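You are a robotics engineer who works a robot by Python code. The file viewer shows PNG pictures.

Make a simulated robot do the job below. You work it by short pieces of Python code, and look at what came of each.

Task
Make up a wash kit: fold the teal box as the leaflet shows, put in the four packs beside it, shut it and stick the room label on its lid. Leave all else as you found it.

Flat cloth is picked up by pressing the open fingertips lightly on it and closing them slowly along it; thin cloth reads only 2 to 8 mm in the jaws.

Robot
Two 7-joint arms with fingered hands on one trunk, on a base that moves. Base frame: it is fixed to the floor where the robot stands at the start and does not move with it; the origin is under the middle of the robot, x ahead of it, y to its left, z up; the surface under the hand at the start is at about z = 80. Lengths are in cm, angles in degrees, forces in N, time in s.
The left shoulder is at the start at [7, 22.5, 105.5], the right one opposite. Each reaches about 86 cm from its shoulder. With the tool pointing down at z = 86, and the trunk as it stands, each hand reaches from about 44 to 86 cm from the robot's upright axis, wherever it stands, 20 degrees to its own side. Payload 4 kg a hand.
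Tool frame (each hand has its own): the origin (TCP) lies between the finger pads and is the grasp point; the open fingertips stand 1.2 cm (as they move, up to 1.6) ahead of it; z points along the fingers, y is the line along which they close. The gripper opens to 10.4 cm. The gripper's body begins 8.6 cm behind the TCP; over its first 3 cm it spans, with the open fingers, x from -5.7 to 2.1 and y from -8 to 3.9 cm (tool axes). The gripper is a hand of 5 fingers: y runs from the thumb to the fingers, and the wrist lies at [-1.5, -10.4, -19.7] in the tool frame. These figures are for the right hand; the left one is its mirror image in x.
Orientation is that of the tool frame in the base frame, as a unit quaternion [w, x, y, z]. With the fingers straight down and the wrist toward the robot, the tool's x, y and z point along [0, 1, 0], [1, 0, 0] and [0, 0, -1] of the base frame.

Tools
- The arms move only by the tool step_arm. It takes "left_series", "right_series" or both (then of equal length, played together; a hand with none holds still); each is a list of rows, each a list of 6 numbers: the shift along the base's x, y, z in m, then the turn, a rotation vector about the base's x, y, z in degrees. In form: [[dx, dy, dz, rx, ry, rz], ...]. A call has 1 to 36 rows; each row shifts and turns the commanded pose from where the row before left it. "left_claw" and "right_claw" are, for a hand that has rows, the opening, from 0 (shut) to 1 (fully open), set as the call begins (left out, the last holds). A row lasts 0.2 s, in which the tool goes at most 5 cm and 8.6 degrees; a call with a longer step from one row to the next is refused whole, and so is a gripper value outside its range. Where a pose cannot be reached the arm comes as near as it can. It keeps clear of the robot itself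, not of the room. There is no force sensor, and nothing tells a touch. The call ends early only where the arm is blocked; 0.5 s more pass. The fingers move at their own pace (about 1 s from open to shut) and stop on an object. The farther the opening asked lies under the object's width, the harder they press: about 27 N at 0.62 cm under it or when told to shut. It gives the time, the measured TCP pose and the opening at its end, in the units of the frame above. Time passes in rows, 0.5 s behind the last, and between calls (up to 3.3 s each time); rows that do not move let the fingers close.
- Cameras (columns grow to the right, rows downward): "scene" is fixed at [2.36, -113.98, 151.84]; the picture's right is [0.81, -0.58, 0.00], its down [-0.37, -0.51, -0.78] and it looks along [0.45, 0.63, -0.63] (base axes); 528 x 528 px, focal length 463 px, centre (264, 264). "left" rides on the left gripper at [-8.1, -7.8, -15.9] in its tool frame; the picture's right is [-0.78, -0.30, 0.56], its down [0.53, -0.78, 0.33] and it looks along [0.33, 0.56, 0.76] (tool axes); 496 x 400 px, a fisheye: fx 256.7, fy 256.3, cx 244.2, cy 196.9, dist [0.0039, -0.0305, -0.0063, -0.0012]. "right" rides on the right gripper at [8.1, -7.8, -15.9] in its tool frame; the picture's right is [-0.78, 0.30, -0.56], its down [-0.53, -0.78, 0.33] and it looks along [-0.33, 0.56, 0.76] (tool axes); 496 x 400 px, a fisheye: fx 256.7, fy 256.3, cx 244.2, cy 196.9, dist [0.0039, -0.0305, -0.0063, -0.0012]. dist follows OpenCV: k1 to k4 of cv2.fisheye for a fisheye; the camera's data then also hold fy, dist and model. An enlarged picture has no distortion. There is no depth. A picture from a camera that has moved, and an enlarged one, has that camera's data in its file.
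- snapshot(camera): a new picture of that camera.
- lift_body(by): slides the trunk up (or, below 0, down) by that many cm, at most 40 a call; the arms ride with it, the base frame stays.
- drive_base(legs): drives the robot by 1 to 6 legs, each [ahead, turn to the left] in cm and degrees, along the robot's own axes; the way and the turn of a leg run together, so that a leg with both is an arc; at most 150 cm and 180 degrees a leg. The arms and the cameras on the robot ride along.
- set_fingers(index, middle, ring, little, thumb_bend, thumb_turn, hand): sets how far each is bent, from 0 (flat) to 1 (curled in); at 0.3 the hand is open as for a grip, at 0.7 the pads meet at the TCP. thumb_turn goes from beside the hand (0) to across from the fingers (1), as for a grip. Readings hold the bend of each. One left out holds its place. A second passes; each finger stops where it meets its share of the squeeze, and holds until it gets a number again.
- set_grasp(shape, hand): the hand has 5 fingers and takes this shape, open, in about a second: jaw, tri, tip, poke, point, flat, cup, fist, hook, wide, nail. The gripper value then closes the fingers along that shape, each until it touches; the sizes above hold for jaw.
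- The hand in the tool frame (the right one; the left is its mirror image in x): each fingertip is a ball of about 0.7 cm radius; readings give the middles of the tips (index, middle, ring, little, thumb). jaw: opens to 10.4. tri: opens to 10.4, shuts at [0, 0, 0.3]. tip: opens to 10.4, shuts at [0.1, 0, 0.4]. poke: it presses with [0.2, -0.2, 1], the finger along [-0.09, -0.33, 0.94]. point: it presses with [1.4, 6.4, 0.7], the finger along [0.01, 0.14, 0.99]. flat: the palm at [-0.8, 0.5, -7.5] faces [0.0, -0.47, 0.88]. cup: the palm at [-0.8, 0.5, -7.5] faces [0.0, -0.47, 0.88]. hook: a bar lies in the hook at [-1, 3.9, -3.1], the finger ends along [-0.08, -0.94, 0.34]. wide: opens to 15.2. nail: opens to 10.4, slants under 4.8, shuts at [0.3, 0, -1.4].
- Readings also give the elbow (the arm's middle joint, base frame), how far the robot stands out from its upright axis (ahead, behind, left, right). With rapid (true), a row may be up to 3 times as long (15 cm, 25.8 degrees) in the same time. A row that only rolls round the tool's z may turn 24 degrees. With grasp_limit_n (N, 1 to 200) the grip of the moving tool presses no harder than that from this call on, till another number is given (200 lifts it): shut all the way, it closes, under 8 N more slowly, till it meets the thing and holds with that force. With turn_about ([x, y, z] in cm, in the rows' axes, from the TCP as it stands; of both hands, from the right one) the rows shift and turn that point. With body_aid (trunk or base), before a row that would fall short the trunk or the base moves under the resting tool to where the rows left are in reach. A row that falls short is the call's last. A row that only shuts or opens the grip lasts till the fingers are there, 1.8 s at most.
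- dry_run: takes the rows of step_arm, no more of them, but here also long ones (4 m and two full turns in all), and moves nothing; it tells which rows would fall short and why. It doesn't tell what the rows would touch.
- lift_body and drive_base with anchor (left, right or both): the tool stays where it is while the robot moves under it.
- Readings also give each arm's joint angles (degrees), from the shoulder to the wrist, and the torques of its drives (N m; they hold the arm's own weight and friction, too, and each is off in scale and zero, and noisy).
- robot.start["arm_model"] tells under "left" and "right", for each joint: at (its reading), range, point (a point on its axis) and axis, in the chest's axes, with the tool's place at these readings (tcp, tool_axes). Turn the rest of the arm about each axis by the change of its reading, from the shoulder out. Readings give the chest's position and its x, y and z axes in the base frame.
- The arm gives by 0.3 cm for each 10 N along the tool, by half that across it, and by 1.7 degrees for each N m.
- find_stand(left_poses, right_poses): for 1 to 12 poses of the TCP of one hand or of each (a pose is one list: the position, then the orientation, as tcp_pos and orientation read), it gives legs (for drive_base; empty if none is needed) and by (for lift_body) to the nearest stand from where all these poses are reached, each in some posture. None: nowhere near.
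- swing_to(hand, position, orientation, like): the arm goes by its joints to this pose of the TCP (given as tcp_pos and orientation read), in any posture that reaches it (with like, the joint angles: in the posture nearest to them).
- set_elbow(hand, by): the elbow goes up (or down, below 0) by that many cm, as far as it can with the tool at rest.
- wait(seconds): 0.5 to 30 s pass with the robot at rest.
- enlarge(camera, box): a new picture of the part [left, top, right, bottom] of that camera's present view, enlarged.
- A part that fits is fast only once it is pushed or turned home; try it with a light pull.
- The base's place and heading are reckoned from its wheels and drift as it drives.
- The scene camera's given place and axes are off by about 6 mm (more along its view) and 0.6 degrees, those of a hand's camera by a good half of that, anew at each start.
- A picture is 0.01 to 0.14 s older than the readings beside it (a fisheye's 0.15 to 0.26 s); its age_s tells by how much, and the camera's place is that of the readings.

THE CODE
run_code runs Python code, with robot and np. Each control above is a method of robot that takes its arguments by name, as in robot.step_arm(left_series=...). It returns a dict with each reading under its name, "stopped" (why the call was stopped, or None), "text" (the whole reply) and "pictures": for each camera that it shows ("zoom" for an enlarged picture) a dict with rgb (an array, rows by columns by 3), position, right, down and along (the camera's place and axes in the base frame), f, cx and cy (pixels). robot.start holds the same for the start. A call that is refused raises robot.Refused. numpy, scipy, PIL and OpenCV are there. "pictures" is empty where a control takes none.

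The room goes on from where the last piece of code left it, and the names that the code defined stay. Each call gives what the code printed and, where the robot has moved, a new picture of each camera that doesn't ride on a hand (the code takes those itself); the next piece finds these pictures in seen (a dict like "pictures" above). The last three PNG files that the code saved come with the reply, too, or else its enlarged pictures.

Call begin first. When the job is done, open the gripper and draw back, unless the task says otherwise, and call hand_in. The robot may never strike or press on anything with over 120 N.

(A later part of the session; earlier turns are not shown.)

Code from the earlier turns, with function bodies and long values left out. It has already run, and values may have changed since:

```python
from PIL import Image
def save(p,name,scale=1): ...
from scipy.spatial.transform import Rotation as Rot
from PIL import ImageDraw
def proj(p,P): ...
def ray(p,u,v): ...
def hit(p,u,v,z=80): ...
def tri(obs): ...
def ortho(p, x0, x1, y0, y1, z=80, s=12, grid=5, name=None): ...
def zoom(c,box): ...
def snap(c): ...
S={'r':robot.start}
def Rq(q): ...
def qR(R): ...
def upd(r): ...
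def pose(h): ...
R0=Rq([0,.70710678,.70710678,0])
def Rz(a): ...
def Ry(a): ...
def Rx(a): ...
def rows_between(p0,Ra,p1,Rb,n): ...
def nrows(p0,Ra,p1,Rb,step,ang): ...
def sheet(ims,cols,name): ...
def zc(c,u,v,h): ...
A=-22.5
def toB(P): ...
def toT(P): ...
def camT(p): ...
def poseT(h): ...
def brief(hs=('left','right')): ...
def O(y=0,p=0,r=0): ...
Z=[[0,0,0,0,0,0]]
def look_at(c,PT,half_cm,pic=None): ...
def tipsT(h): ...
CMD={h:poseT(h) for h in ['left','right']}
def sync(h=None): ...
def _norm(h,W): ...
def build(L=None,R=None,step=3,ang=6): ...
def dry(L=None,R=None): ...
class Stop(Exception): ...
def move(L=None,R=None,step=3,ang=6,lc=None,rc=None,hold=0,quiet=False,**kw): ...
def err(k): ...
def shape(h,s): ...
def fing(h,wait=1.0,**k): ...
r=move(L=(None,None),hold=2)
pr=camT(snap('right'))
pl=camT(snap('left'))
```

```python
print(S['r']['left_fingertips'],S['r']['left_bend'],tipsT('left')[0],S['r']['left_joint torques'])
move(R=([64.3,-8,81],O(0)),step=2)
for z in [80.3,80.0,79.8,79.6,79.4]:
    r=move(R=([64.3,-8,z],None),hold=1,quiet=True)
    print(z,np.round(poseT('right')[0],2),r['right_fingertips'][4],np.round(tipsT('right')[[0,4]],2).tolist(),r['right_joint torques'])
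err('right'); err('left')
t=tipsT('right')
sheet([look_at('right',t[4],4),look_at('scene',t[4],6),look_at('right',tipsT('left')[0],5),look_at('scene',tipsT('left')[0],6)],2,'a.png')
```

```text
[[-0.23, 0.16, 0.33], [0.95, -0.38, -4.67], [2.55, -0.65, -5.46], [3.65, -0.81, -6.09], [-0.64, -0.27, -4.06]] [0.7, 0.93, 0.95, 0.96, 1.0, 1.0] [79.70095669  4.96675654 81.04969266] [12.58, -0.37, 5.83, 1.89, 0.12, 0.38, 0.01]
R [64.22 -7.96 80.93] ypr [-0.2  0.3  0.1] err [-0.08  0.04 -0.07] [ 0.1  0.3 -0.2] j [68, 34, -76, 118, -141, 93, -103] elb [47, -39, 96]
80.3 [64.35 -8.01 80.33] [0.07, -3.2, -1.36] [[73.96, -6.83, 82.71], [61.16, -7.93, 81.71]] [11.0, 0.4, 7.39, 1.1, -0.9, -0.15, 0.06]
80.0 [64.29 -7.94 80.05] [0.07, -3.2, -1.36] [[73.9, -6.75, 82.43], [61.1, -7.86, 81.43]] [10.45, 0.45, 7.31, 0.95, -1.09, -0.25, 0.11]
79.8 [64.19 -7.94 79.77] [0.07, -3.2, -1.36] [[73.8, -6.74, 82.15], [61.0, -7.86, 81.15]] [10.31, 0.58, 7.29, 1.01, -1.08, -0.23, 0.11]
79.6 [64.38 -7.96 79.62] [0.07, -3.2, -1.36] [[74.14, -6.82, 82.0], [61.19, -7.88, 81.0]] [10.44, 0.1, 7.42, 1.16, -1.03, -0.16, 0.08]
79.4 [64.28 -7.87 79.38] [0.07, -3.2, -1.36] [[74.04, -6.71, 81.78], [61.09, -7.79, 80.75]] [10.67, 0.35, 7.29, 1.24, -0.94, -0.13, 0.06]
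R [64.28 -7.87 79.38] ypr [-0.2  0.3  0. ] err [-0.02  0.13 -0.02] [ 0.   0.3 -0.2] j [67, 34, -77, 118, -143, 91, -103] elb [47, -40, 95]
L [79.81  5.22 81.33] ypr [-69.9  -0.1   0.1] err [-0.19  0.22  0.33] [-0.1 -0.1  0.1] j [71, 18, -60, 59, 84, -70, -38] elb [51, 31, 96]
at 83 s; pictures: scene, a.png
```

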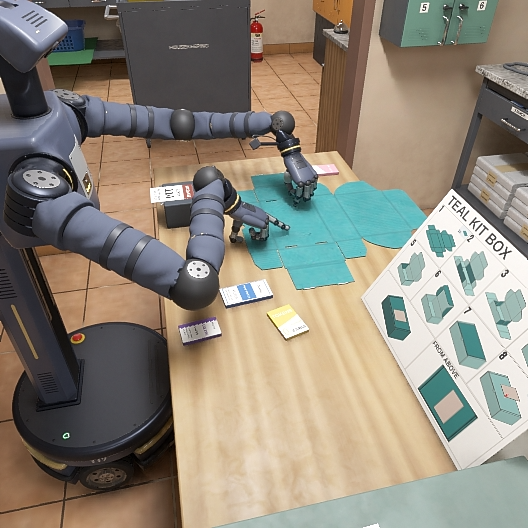

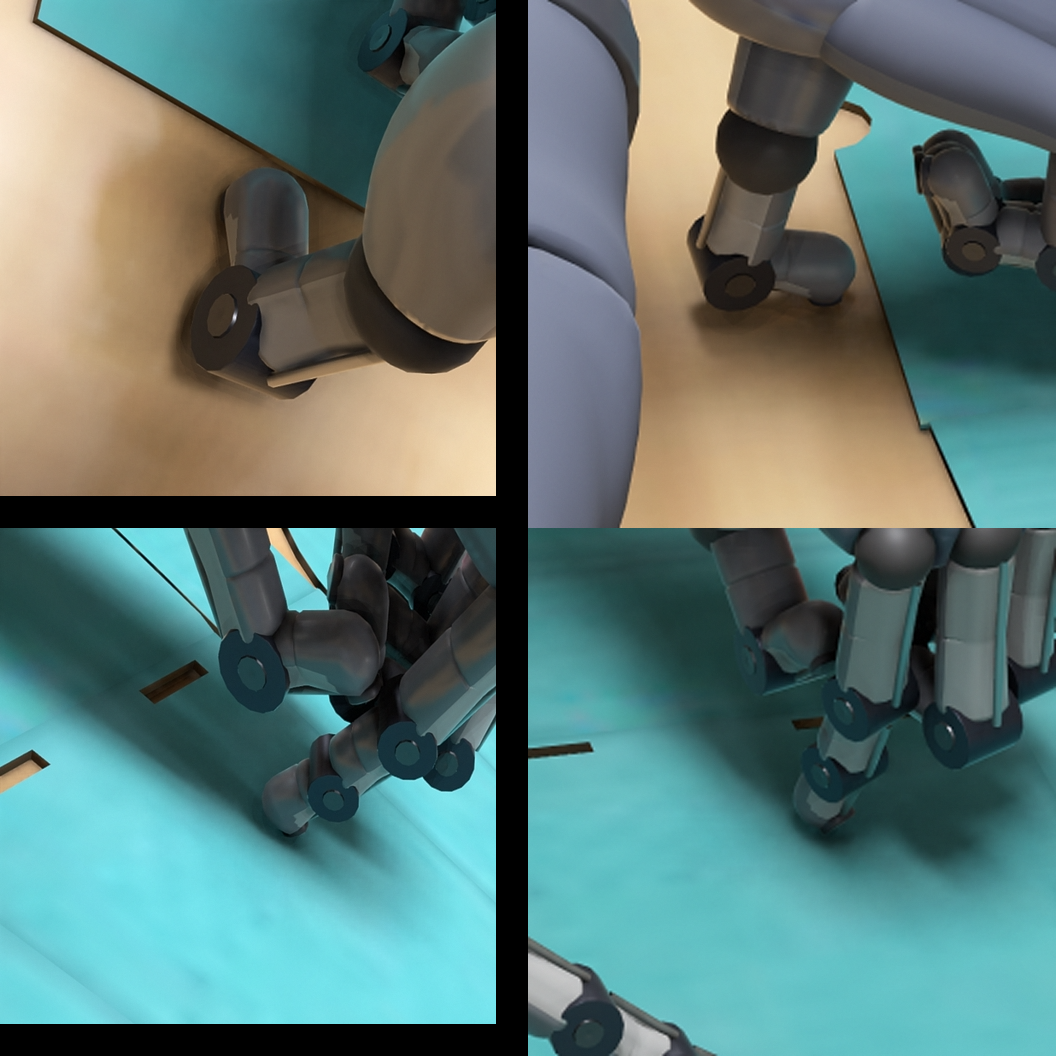

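```python
for z in [79.2,79.0]:
    r=move(R=([64.3,-8,z],None),hold=1,quiet=True)
    print(z,np.round(poseT('right')[0],2),r['right_fingertips'][4],np.round(tipsT('right')[[0,4]],2).tolist(),r['right_joint torques'])
ims=[]
for u in [64.9,65.4,65.9]:
    r=move(R=([u,-8,79.0],None),step=0.25,hold=1,quiet=True)
    print(u,np.round(poseT('right')[0],2),r['right_fingertips'][4],np.round(tipsT('right')[[0,4]],2).tolist(),r['right_joint torques'])
    ims.append(look_at('scene',tipsT('right')[4],4))
ims.append(look_at('right',tipsT('right')[4],4))
sheet(ims,2,'a.png')
```

```text
79.2 [64.4  -7.8  79.28] [0.13, -3.14, -1.46] [[74.16, -6.65, 81.66], [61.27, -7.66, 80.76]] [9.64, 0.36, 6.05, 0.79, -0.59, -0.11, 0.04]
79.0 [64.35 -7.77 79.25] [0.06, -3.08, -1.54] [[74.11, -6.61, 81.63], [61.28, -7.7, 80.81]] [8.79, 0.13, 4.97, 0.34, -0.38, -0.08, 0.04]
64.9 [64.88 -7.86 79.37] [0.12, -3.23, -1.39] [[74.64, -6.71, 81.75], [61.66, -7.73, 80.78]] [8.85, 0.77, 5.18, 0.01, -0.93, -0.23, 0.08]
65.4 [65.21 -7.93 79.33] [0.12, -3.23, -1.39] [[74.96, -6.76, 81.73], [61.99, -7.81, 80.74]] [9.26, 0.89, 5.29, -0.64, -1.56, -0.32, 0.08]
65.9 [65.67 -7.88 79.45] [0.06, -3.32, -1.38] [[75.43, -6.69, 81.83], [62.36, -7.83, 80.85]] [9.18, 0.94, 5.34, -1.23, -1.89, -0.44, 0.13]
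at 88 s; pictures: scene, a.png
```

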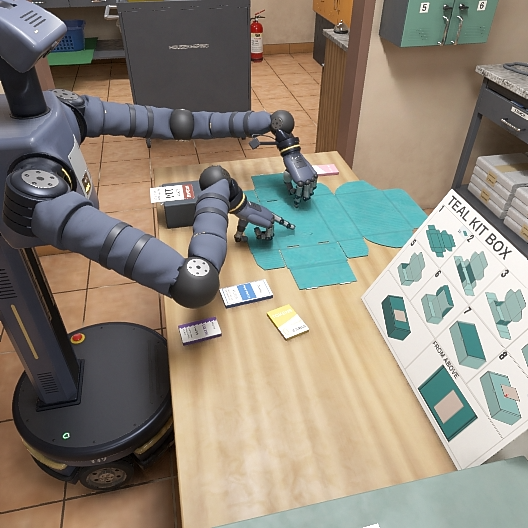

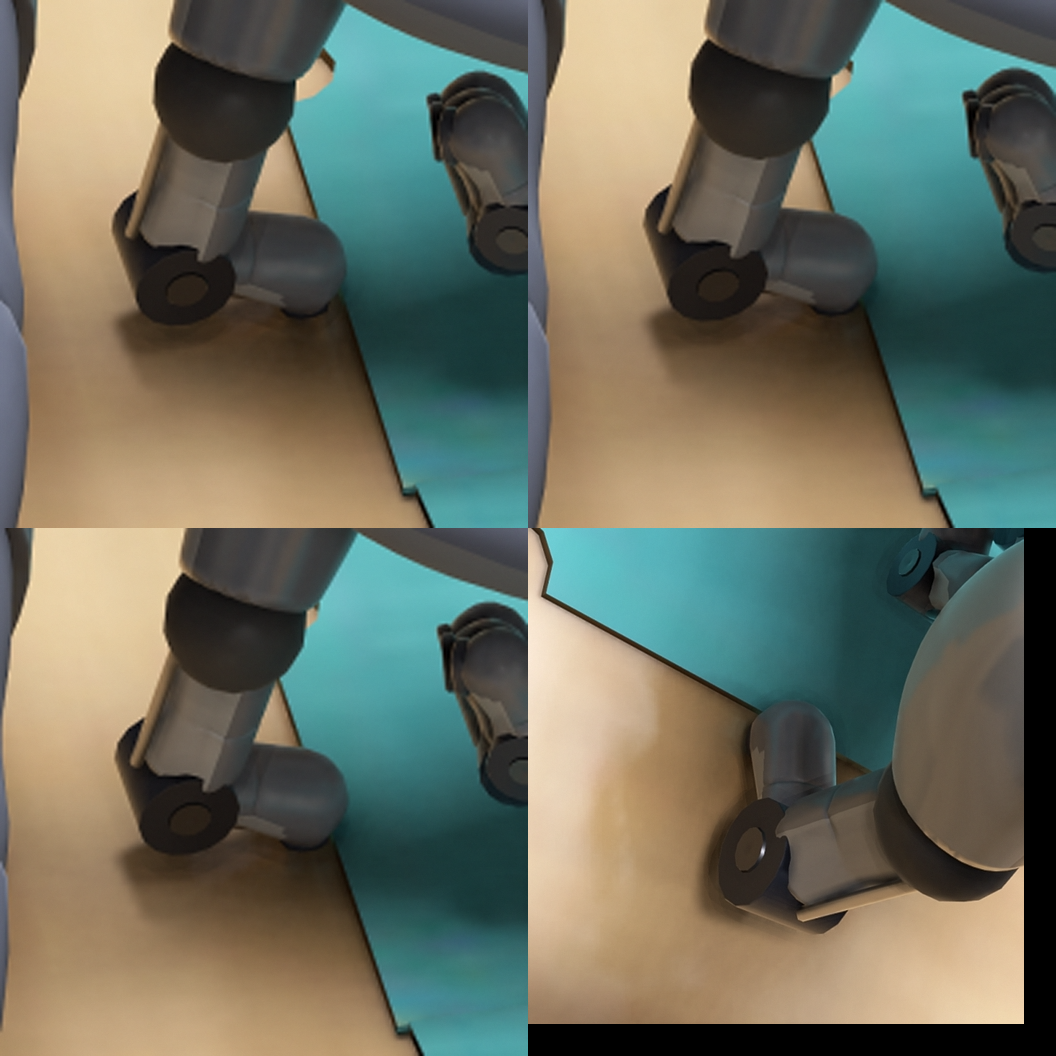

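```python
ims=[]
for u,z in [(66.0,79.4),(66.2,79.9),(66.3,80.5)]:
    r=move(R=([u,-8,z],None),step=0.25,hold=1,quiet=True)
    print(u,np.round(poseT('right')[0],2),r['right_fingertips'][4],np.round(tipsT('right')[[0,4]],2).tolist(),r['right_joint torques'])
    ims.append(look_at('scene',tipsT('right')[4],4))
ims.append(look_at('right',tipsT('right')[4],4))
sheet(ims,2,'a.png')
```

```text
66.0 [65.93 -8.06 79.57] [0.06, -3.32, -1.38] [[75.77, -6.83, 82.14], [62.62, -8.0, 80.96]] [10.7, 0.44, 7.34, 0.31, -1.61, -0.46, 0.14]
66.2 [66.15 -7.99 79.8 ] [0.09, -3.09, -1.44] [[75.82, -6.81, 82.13], [63.07, -7.9, 81.25]] [10.63, -0.09, 7.5, 1.03, -0.99, -0.19, 0.08]
66.3 [66.32 -7.95 80.49] [0.09, -3.09, -1.44] [[75.98, -6.77, 82.82], [63.24, -7.86, 81.94]] [10.93, -0.05, 7.54, 0.95, -1.01, -0.22, 0.08]
at 91 s; pictures: scene, a.png
```

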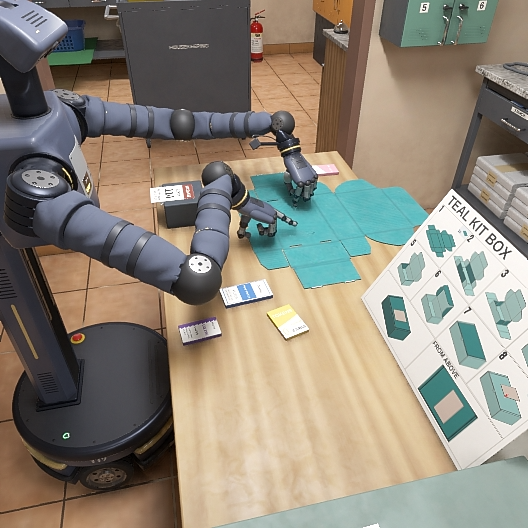

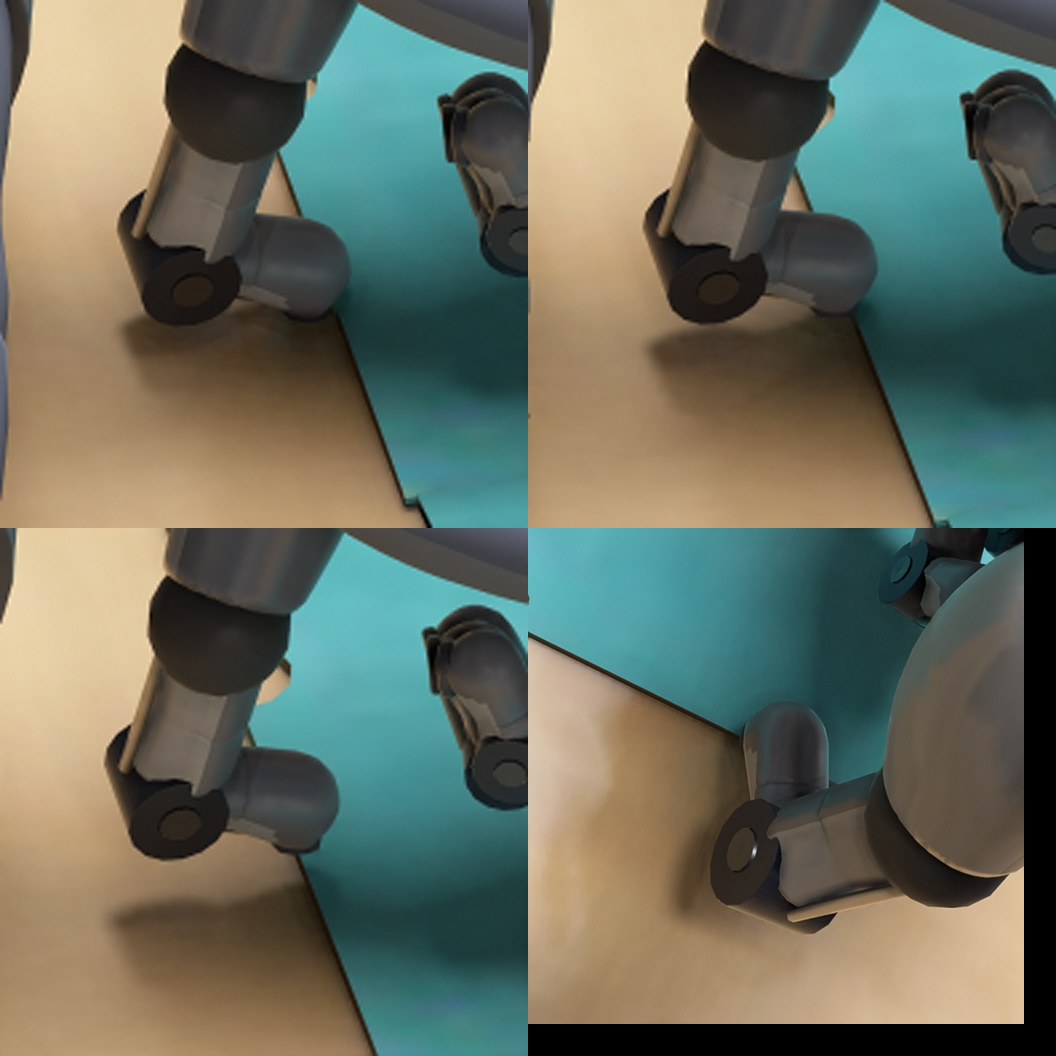

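```python
move(R=([62,-12,88],None),L=([80,5,86],None))
shape('left','jaw')
move(L=([80,-1,84],O(-85)))
pr=camT(snap('right')); pl=camT(snap('left'))
ortho(pr,55,95,-25,20,z=80.15,s=20,name='a.png'); ortho(pl,55,95,-25,20,z=80.15,s=20,name='b.png')
print(tipsT('left'))
```

```text
L [79.9   5.21 86.  ] ypr [-69.8   0.    0.1] err [-0.1   0.21  0.  ] [ 0.  -0.1  0.2] j [76, 18, -59, 60, 85, -74, -35] elb [52, 31, 99]
R [ 62.05 -11.94  87.96] ypr [-0.1  0.3  0. ] err [ 0.05  0.06 -0.04] [ 0.   0.3 -0.1] j [74, 41, -68, 126, -130, 98, -105] elb [46, -43, 99]
left jaw [[-0.57, 5.93, 0.2], [1.0, 5.85, 0.36], [2.7, 5.96, 0.08], [4.27, 5.51, -1.8], [0.0, -5.97, 0.18]]
L [79.82 -0.87 84.04] ypr [-85.1   0.    0.1] err [-0.18  0.13  0.04] [ 0.  -0.1 -0.1] j [77, 6, -58, 44, 89, -78, -55] elb [53, 24, 99]
[[79.75753604 -6.82774635 83.83705819]
 [81.31529365 -6.61401158 83.6801867 ]
 [83.01793256 -6.57870094 83.96351317]
 [84.54015704 -5.99728166 85.84675087]
 [79.31011341  5.07748357 83.861828  ]]
at 96 s; pictures: scene, a.png, b.png
```

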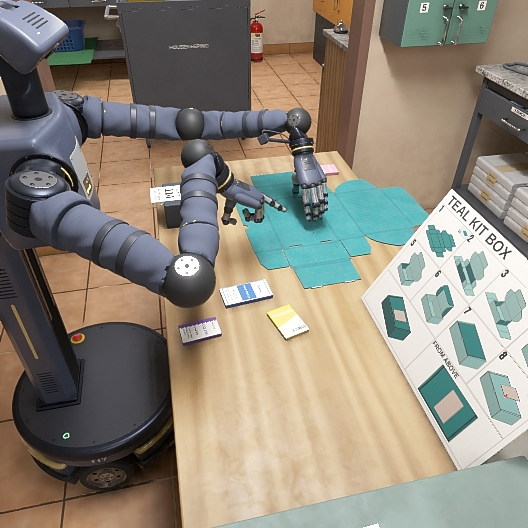

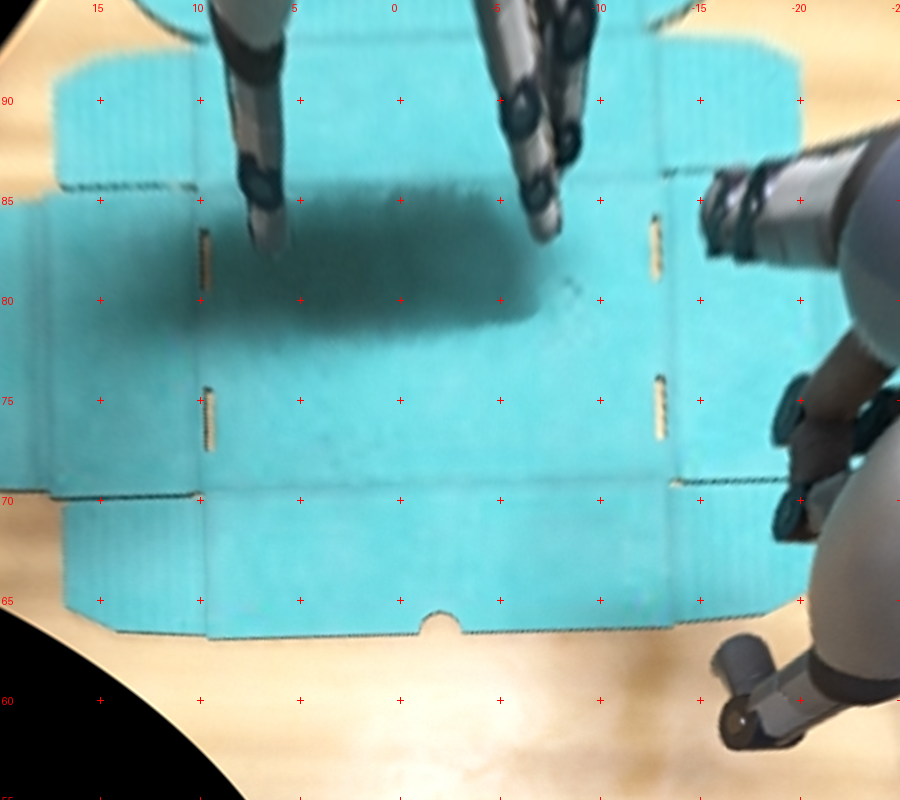

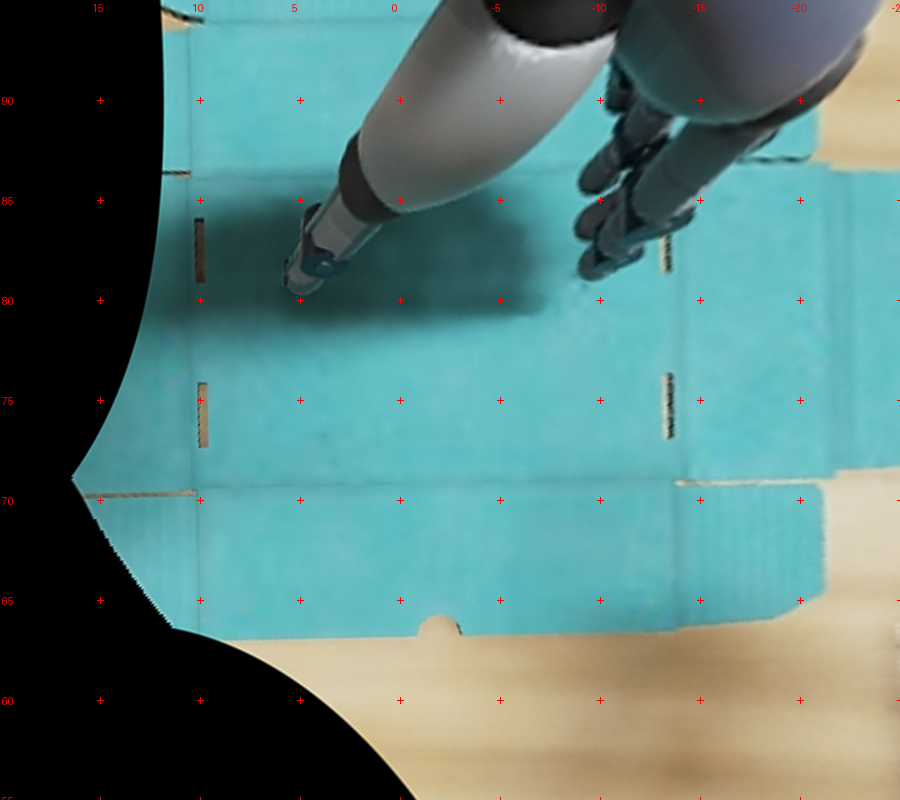

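```python
move(R=([58,-30,100],O(0)))
move(R=([58,-30,100],Rz(-9)*Rx(-34)*R0),rc=0.46,hold=5)
t=tipsT('right'); print(S['r']['right_fingertips'])
z1=look_at('scene',t[4],2.5); z2=look_at('scene',t[0],2.5); z3=look_at('scene',(t[0]+t[4])/2+[0,0,2],8)
def mark(p,P,name=None,col=(255,0,0),lines=None):
    im=Image.fromarray(np.asarray(p['rgb']).astype(np.uint8)) if isinstance(p,dict) else p
    d=ImageDraw.Draw(im)
    for u,v in proj(p,P): d.ellipse([u-2,v-2,u+2,v+2],fill=col)
    return im
sheet([mark(z1,t),mark(z2,t),mark(z3,t)],2,'a.png'); print(z1['f']/np.linalg.norm(z1['position']-t[4]))
```

```text
R [ 58.18 -30.04 100.  ] ypr [-0.1  0.2  0.1] err [ 0.18 -0.04  0.  ] [ 0.1  0.2 -0.1] j [82, 74, -50, 128, -101, 94, -130] elb [31, -54, 105]
R [ 58.01 -29.97 100.03] ypr [ -9.3   0.2 -33.8] err [0.01 0.03 0.03] [ 0.2  0.2 -0.3] j [114, 54, -93, 129, -113, 116, -119] elb [40, -48, 114]
[[0.16, 3.19, -1.39], [-0.93, -0.38, -4.68], [-2.56, -0.65, -5.5], [-3.61, -0.77, -6.12], [0.08, -3.08, -1.34]]
80.78955161644959
at 100 s; pictures: scene, a.png
```

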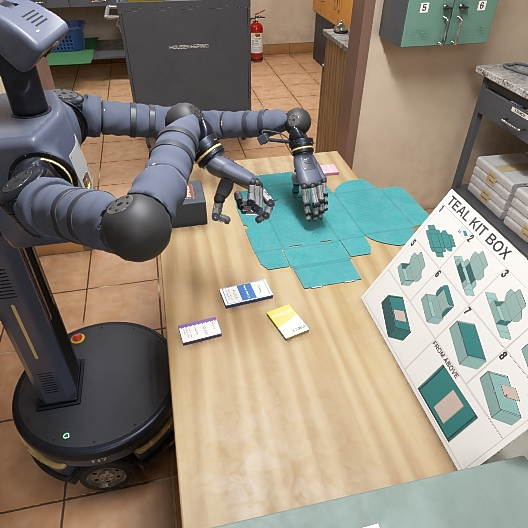

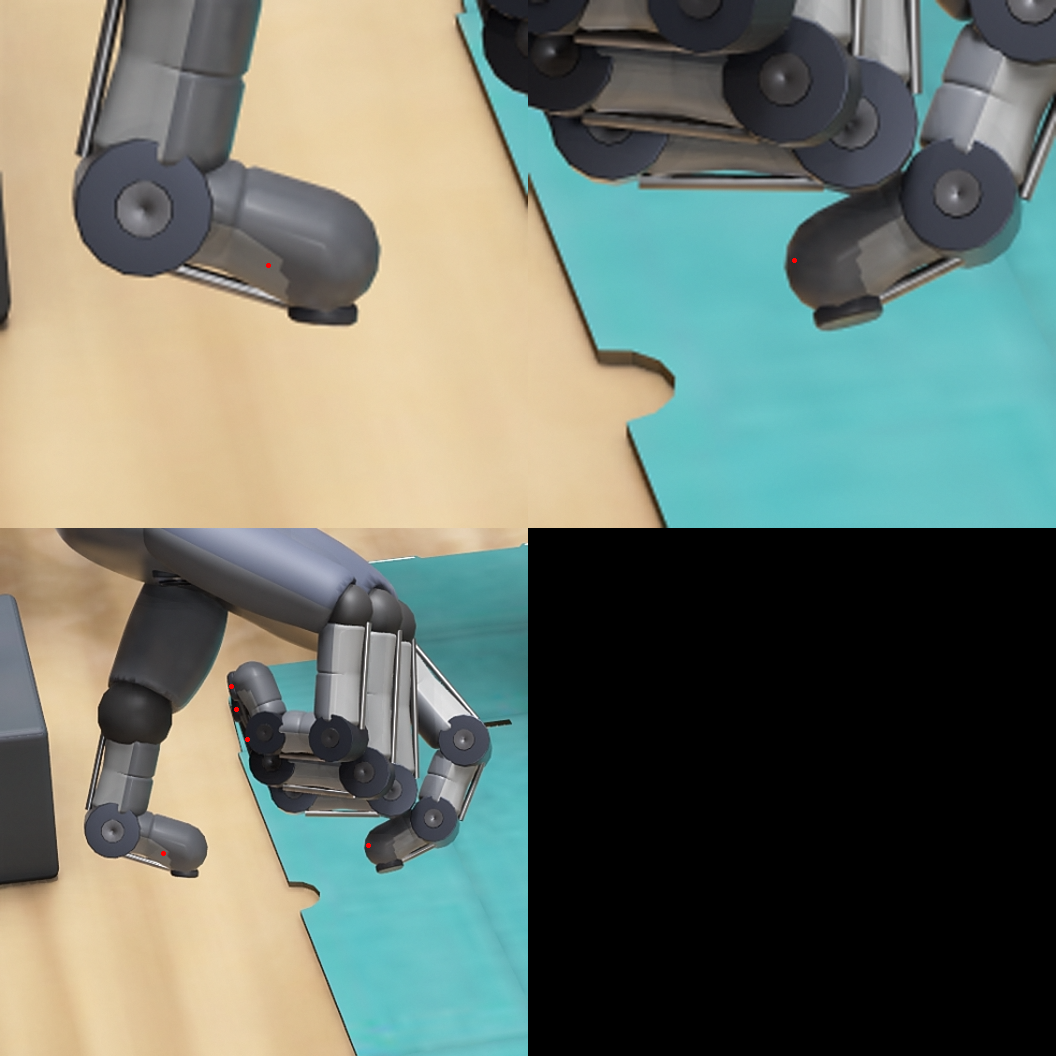

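```python
def at(P,R,tip): return (np.array(P,float)-R.apply(np.array(tip,float)),R)
THN=np.array([0.1,-3.15,-1.42])
move(R=([58,-30,98],O(0,-10)))
move(L=([80,-1,80.3],None),step=1,hold=2); print(tipsT('left'),S['r']['left_joint torques'])
move(R=[at([61.8,-7,88],O(0,-10),THN),at([61.8,-7,81.3],O(0,-10),THN)],step=2)
def rep(h,i=4):
    r=S['r']; print(np.round(poseT(h)[0]-CMD[h][0],2),'tip',np.round(tipsT(h)[i],2).tolist(),r[h+'_joint torques'])
for z in [81.0,80.8,80.6,80.45]:
    move(R=at([61.8,-7,z],O(0,-10),THN),hold=1,quiet=True); rep('right')
sheet([look_at('scene',tipsT('right')[4],4),look_at('right',tipsT('right')[4],4)],2,'a.png')
```

```text
R [ 58.03 -29.9   98.01] ypr [-0.2 -9.6 -0.1] err [0.03 0.1  0.01] [-0.1  0.4 -0.3] j [112, 84, -90, 137, -110, 76, -124] elb [26, -55, 108]
L [79.83 -0.91 81.28] ypr [-84.9  -1.6   0.6] err [-0.17  0.09  0.98] [-1.6 -0.7  0.1] j [74, 6, -58, 42, 88, -75, -58] elb [52, 24, 98]
[[79.79754113 -6.86825673 81.24466035]
 [81.28564383 -6.64925584 81.08785168]
 [83.05537947 -6.60244793 81.39969263]
 [84.55449895 -5.96196658 83.28230369]
 [79.33423426  5.03508346 80.97869196]] [8.75, -1.79, 0.89, 0.8, -0.98, 0.11, -0.07]
R [65.13 -6.95 80.17] ypr [ -0.4 -10.    0.3] err [-0.02  0.15 -0.28] [ 0.3  0.  -0.3] j [89, 32, -105, 121, -147, 81, -81] elb [50, -39, 105]
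[ 0.09  0.08 -0.25] tip [61.98, -6.92, 80.69] [10.95, -0.37, 7.46, 0.01, -1.1, 0.17, 0.07]
[ 0.07  0.08 -0.09] tip [61.89, -6.92, 80.78] [9.78, -0.05, 5.97, 0.04, -0.42, 0.28, -0.03]
[0.11 0.14 0.13] tip [61.98, -6.96, 80.79] [9.2, -0.41, 4.84, -0.43, -0.05, 0.26, -0.1]
[0.12 0.13 0.28] tip [61.86, -6.89, 80.7] [8.56, -0.12, 4.26, 0.2, 0.3, -0.07, -0.05]
at 114 s; pictures: scene, a.png
```

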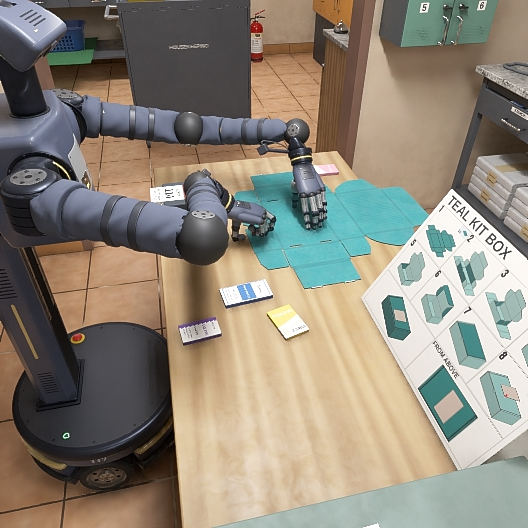

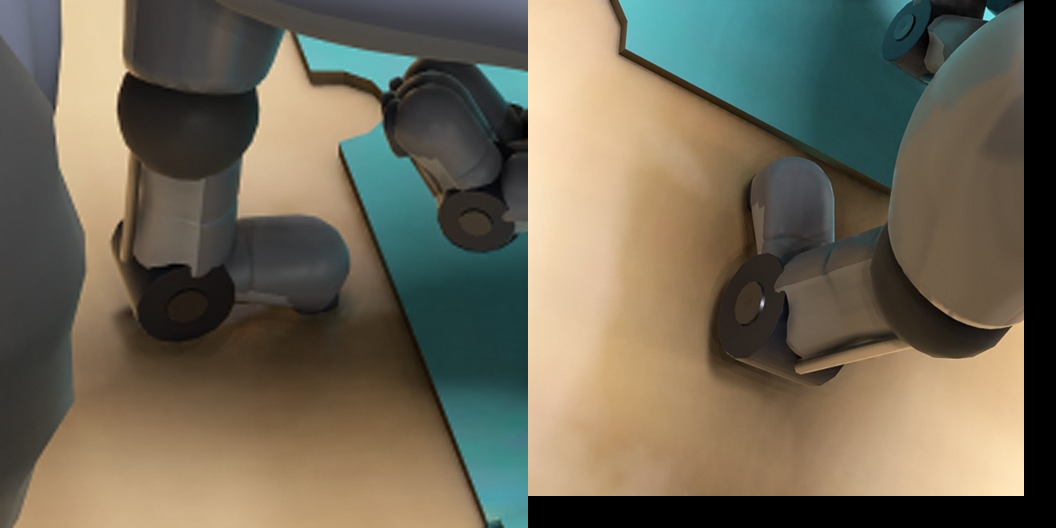

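```python
ims=[]
for u,z in [(62.9,80.65),(63.4,80.65),(63.5,81.1),(63.6,81.7)]:
    move(R=at([u,-7,z],O(0,-10),THN),step=0.2,hold=1,quiet=True); rep('right')
    ims.append(look_at('scene',[63.5,-7,81],4))
sheet(ims,2,'a.png')
```

```text
[-0.16  0.18  0.11] tip [62.68, -6.84, 80.76] [9.76, 0.04, 5.67, -0.86, -1.22, 0.22, 0.05]
[-0.29  0.12  0.09] tip [62.93, -6.94, 80.68] [10.53, 0.74, 6.28, -2.65, -2.23, 0.11, 0.08]
[-0.35  0.02 -0.19] tip [63.1, -7.0, 80.87] [13.05, 0.09, 9.3, -2.59, -3.07, 0.36, 0.2]
[-0.1   0.07 -0.21] tip [63.55, -7.05, 81.5] [12.79, 0.44, 9.03, -2.05, -2.54, 0.13, 0.1]
at 125 s; pictures: scene, a.png
```

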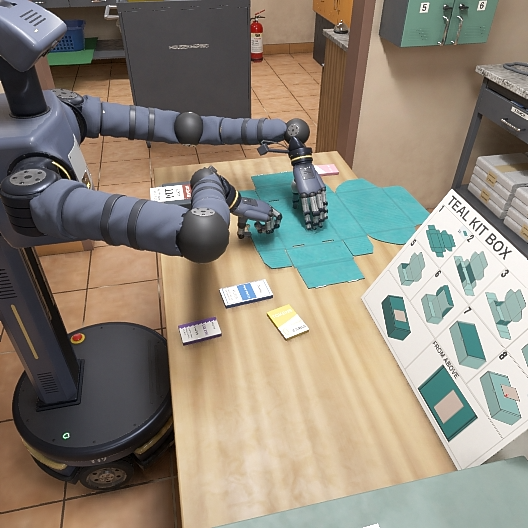

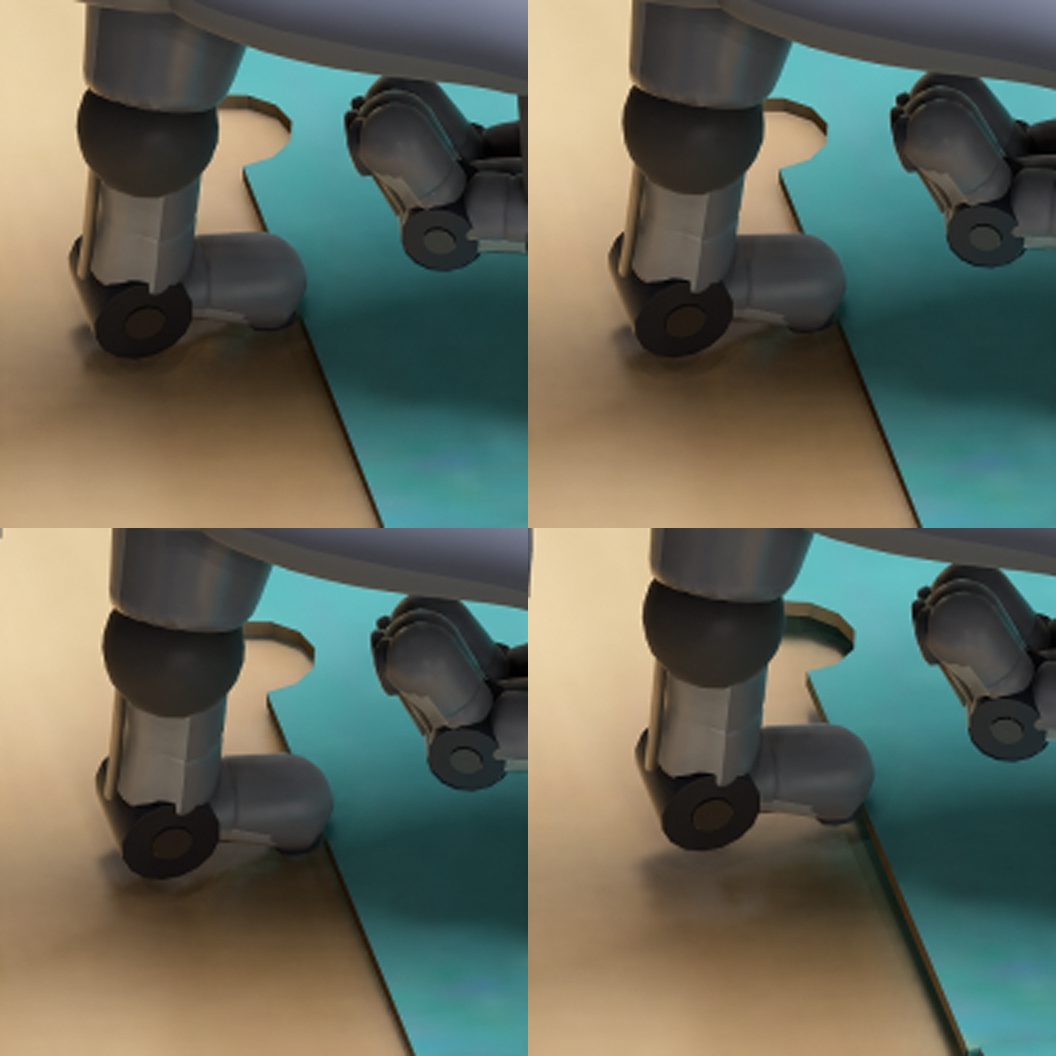

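```python
ims=[]
H=np.array([71.3,-7,80.1])
def arcp(a,r=7.15): a=np.radians(a); return H+np.array([-r*np.cos(a),0,r*np.sin(a)])+[-0.55,0,0.75]
print(arcp(6))
for a in [12,20,30]:
    move(R=at(arcp(a),O(0,-10),THN),step=0.3,hold=1,quiet=True); rep('right')
    ims.append(look_at('scene',[66,-7,83],7))
ims.append(camT(snap('left')))
sheet(ims,2,'a.png')
```

```text
[63.63916845 -7.         81.59737851]
[-0.23  0.   -0.35] tip [63.48, -7.03, 82.08] [13.22, -0.24, 9.83, -2.27, -2.92, 0.19, 0.15]
[-0.03  0.1  -0.18] tip [64.08, -7.01, 83.07] [11.5, -0.12, 7.76, -0.14, -1.17, 0.13, 0.09]
[ 0.13  0.14 -0.1 ] tip [64.76, -6.97, 84.28] [11.46, -0.43, 7.77, -0.24, -1.09, 0.16, 0.03]
at 134 s; pictures: scene, a.png
```

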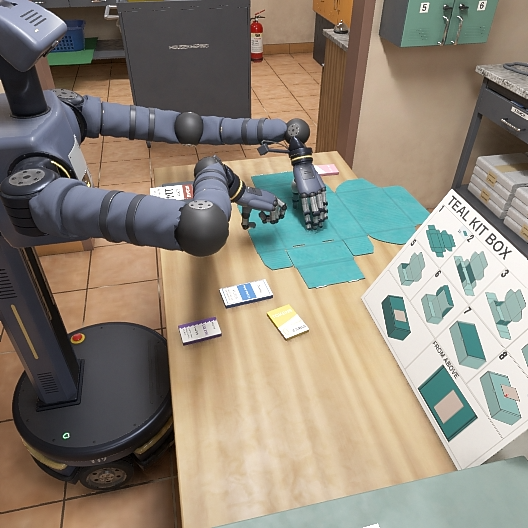

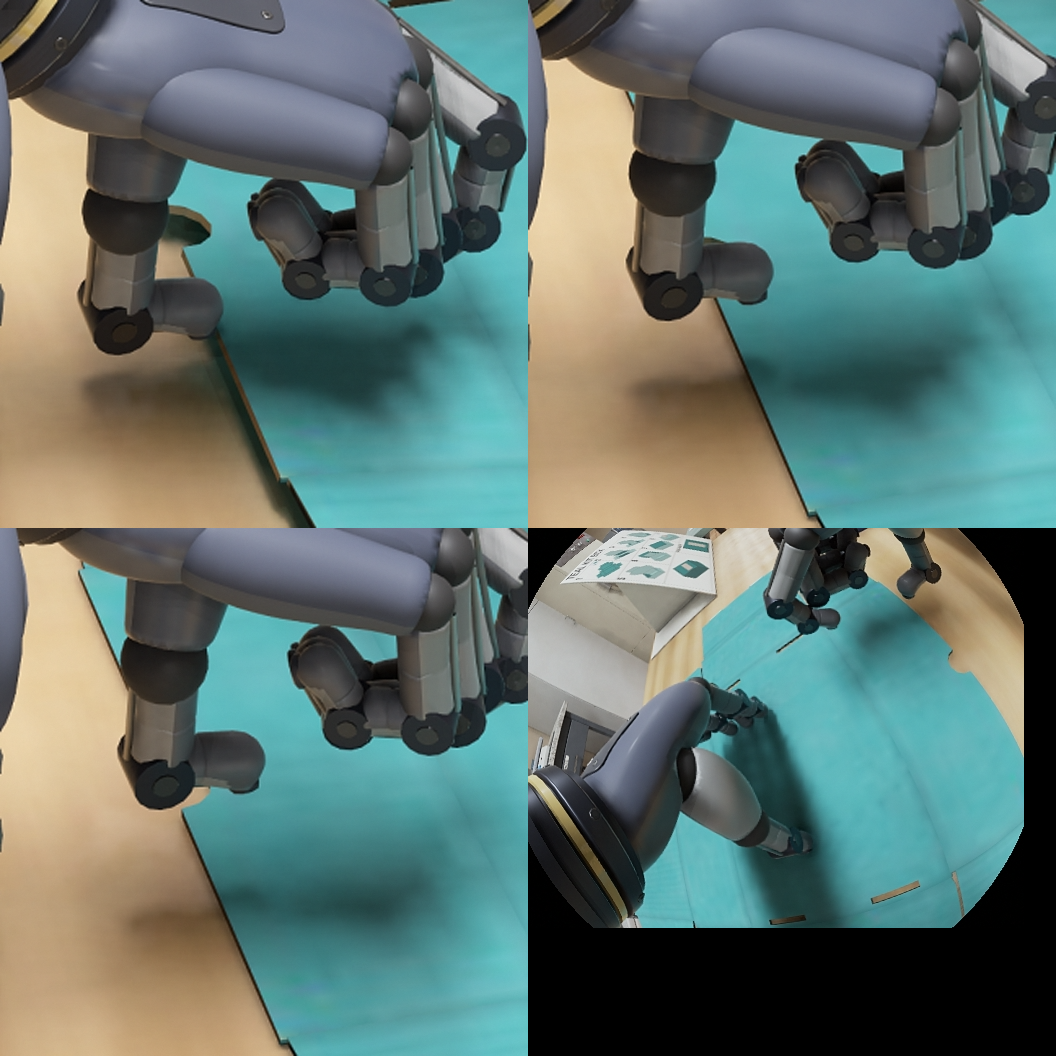

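```python
move(R=at([60,-11,88],O(0,-10),THN),L=([80,-1,83],None))
move(L=([81,2,83],None))
move(L=([81,2,80.1],None),step=1,hold=1)
pr=camT(snap('right')); pl=camT(snap('left'))
a=ortho(pr,58,88,-22,18,z=80.15,s=20); b=ortho(pl,58,88,-22,18,z=80.15,s=20); sheet([a,b],1,'a.png')
```

```text
L [79.79 -0.9  82.95] ypr [-85.   0.   0.] err [-0.21  0.1  -0.05] [0. 0. 0.] j [76, 6, -59, 43, 89, -77, -55] elb [53, 24, 99]
R [ 63.44 -10.86  87.09] ypr [-0.4 -9.5  0.3] err [ 0.09  0.24 -0.06] [ 0.3  0.5 -0.3] j [97, 42, -100, 130, -136, 83, -86] elb [46, -43, 109]
L [80.85  2.16 83.03] ypr [-85.   -0.1   0. ] err [-0.15  0.16  0.03] [-0.1 -0.   0. ] j [77, 7, -58, 40, 90, -78, -60] elb [53, 25, 99]
L [80.86  2.   81.16] ypr [-84.9  -1.4   0.6] err [-0.14 -0.    1.06] [-1.4 -0.7  0.1] j [75, 7, -57, 39, 89, -76, -62] elb [53, 25, 99]
at 139 s; pictures: scene, a.png
```

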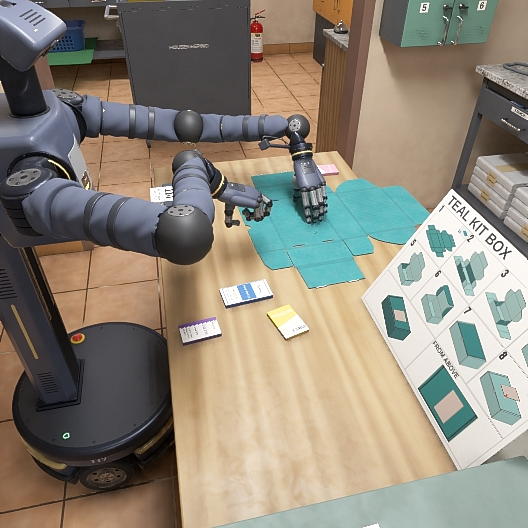

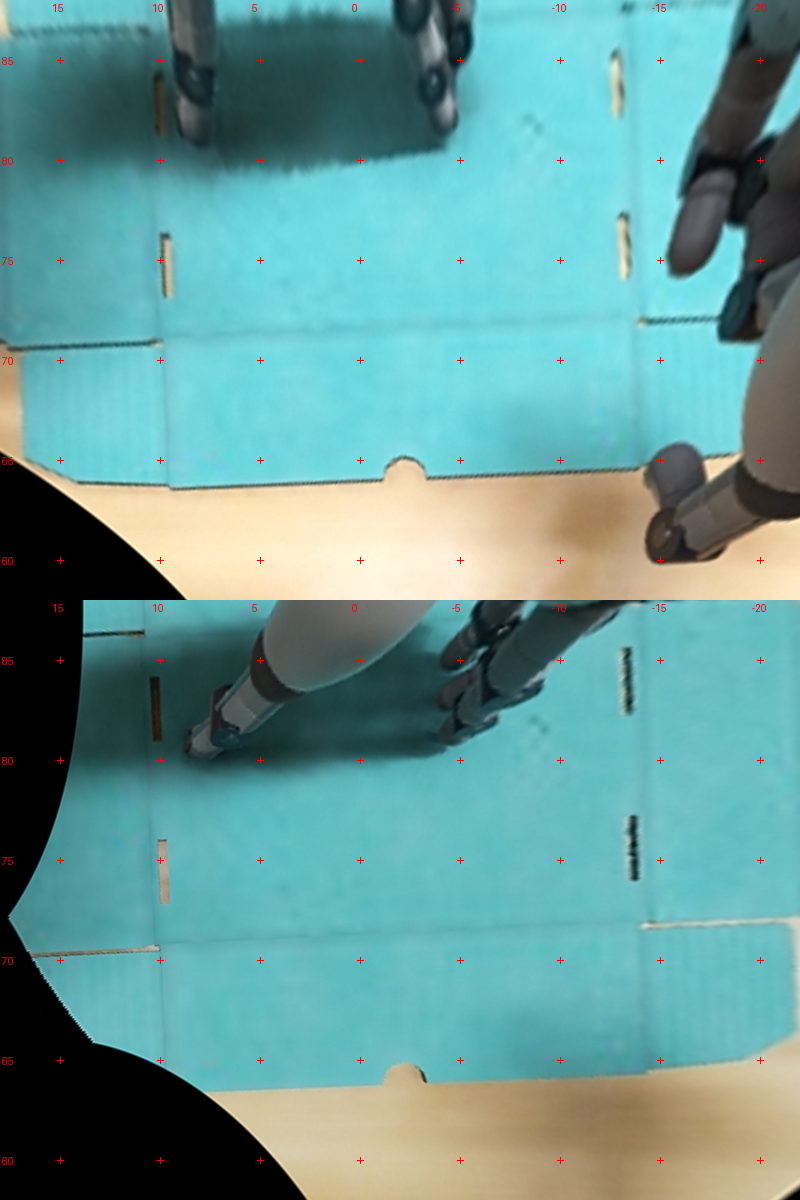

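```python
Rr=O(3,-10)
move(R=[at([62.6,-8,83],Rr,THN),at([62.6,-8,80.65],Rr,THN)],step=1.5,quiet=True); rep('right')
H=np.array([71.65,-7.6,80.0]); d=np.array([np.cos(np.radians(2.7)),np.sin(np.radians(2.7)),0])
def arcp(a,r=6.9): a=np.radians(a); return H-d*(r*np.cos(a)+0.58)+np.array([0,0,r*np.sin(a)+0.68])
W=[at(arcp(0,7.6),Rr,THN),at(arcp(0),Rr,THN),at(arcp(0),Rr,THN)]+[at(arcp(a),Rr,THN) for a in [4,10,17,24,32,40,48,56,63,70]]
move(R=W,step=1.2); rep('right')
sheet([look_at('scene',[68,-7,84],9),camT(snap('left')),camT(snap('right'))],2,'a.png')
```

```text
[-0.21  0.15  0.1 ] tip [62.4, -7.86, 80.77] [10.31, -0.16, 6.88, -0.01, -0.7, -0.08, 0.04]
R [72.11 -7.61 86.22] ypr [ 2.5 -9.6  0.1] err [ 0.05  0.05 -0.09] [ 0.1  0.4 -0.4] j [94, 33, -99, 109, -135, 72, -96] elb [49, -39, 108]
[ 0.05  0.05 -0.09] tip [68.71, -7.82, 87.07] [11.63, -0.67, 8.06, -1.02, -1.24, -0.15, 0.07]
at 147 s; pictures: scene, a.png
```

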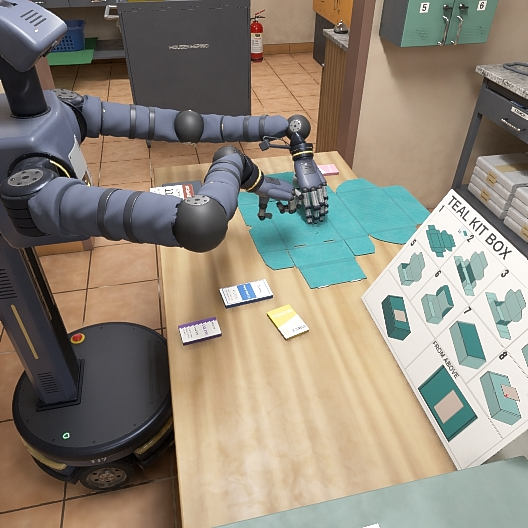

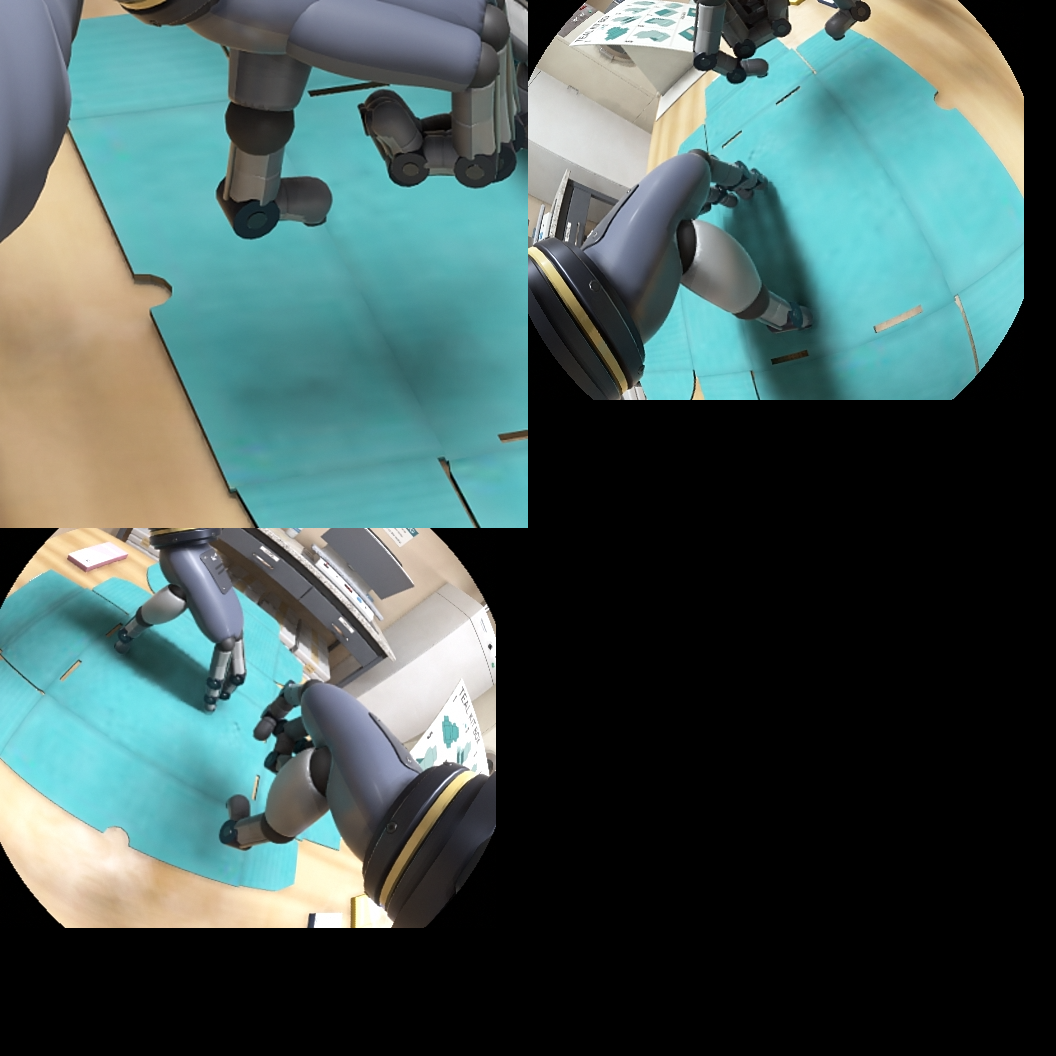

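```python
Rr=O(3,-5)
move(R=[at([62,-8,86],Rr,THN)],step=2,quiet=True)
pl=camT(snap('left')); pr=camT(snap('right'))
a=ortho(pr,58,76,-22,10,z=80.2,s=25); b=ortho(pl,58,76,-22,10,z=80.2,s=25); sheet([a,b],1,'a.png')
```

```text
at 151 s; pictures: scene, a.png
```

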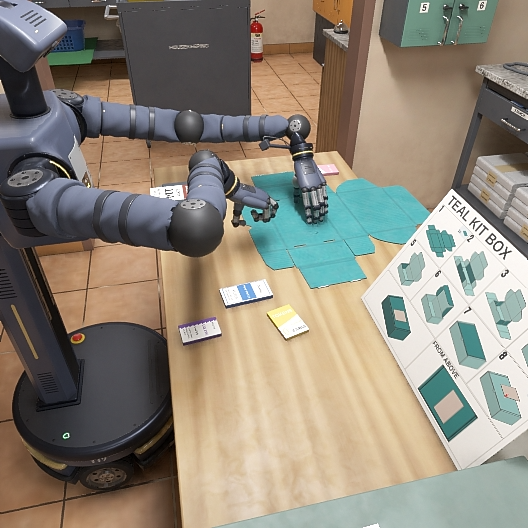

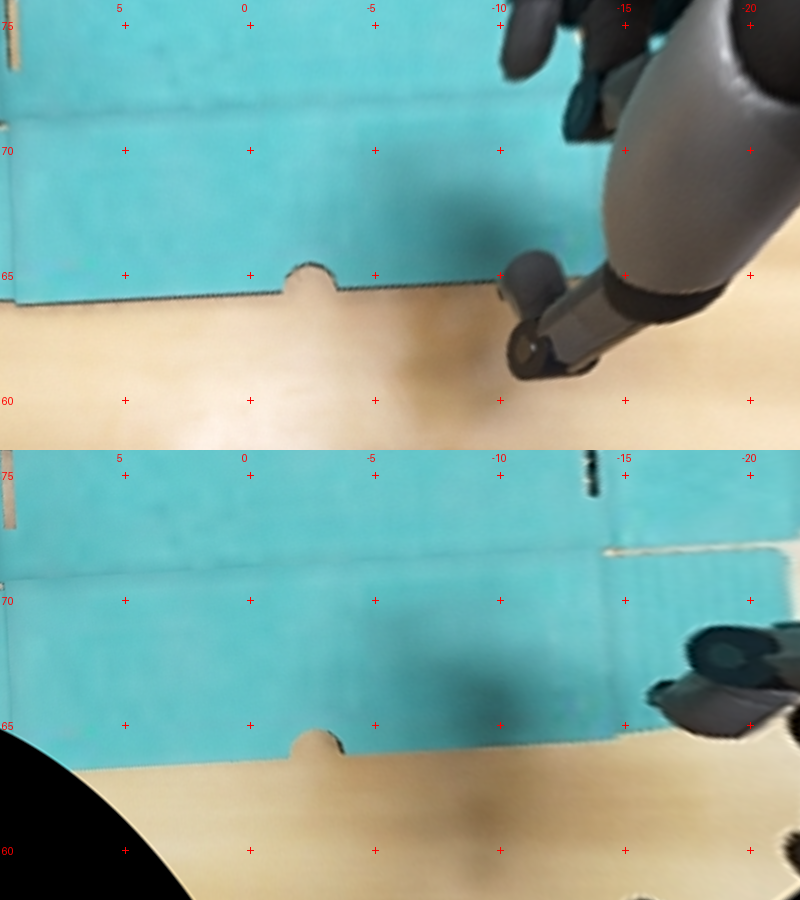

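```python
move(R=[at([62.8,-8,82],Rr,THN),at([62.8,-8,80.5],Rr,THN)],step=1.5,quiet=True); rep('right')
for u in [63.4,63.8,64.2,64.5]:
    move(R=at([u,-8,80.5],Rr,THN),quiet=True); rep('right')
ims=[look_at('scene',[64.5,-8,81],3.5)]
for u,z,pp in [(64.55,81.4,-9),(64.7,82.2,-12),(65.0,83.2,-12)]:
    move(R=at([u,-8,z],O(3,pp),THN),step=0.4,ang=2,quiet=True); rep('right')
    ims.append(look_at('scene',[64.5,-8,z-0.3],3.5))
sheet(ims,2,'a.png')
```

```text
[-0.09  0.15  0.17] tip [62.77, -7.92, 80.74] [8.67, -0.02, 4.58, -0.71, -0.23, -0.02, -0.02]
[-0.18  0.14  0.23] tip [63.21, -7.91, 80.72] [8.75, -0.07, 4.62, -1.5, -0.86, -0.16, 0.04]
[-0.02  0.17  0.32] tip [63.77, -7.88, 80.81] [8.82, -0.3, 4.25, -1.48, -0.85, 0.21, 0.06]
[-0.37  0.25  0.31] tip [63.82, -7.8, 80.8] [9.57, 0.0, 5.03, -2.75, -1.94, 0.03, 0.08]
[-0.41  0.17  0.37] tip [64.02, -7.78, 80.83] [10.2, 0.73, 5.53, -3.8, -2.71, 0.33, 0.08]
[-0.3   0.18 -0.1 ] tip [64.33, -7.88, 81.28] [12.59, 0.21, 9.48, -1.79, -3.02, -0.04, 0.23]
[-0.31  0.12 -0.28] tip [64.46, -7.89, 82.03] [12.82, -0.03, 9.72, -1.58, -2.83, -0.08, 0.2]
[-0.06  0.21 -0.1 ] tip [64.91, -7.81, 83.06] [11.4, 0.04, 7.72, -0.24, -1.25, 0.0, 0.05]
at 165 s; pictures: scene, a.png
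```

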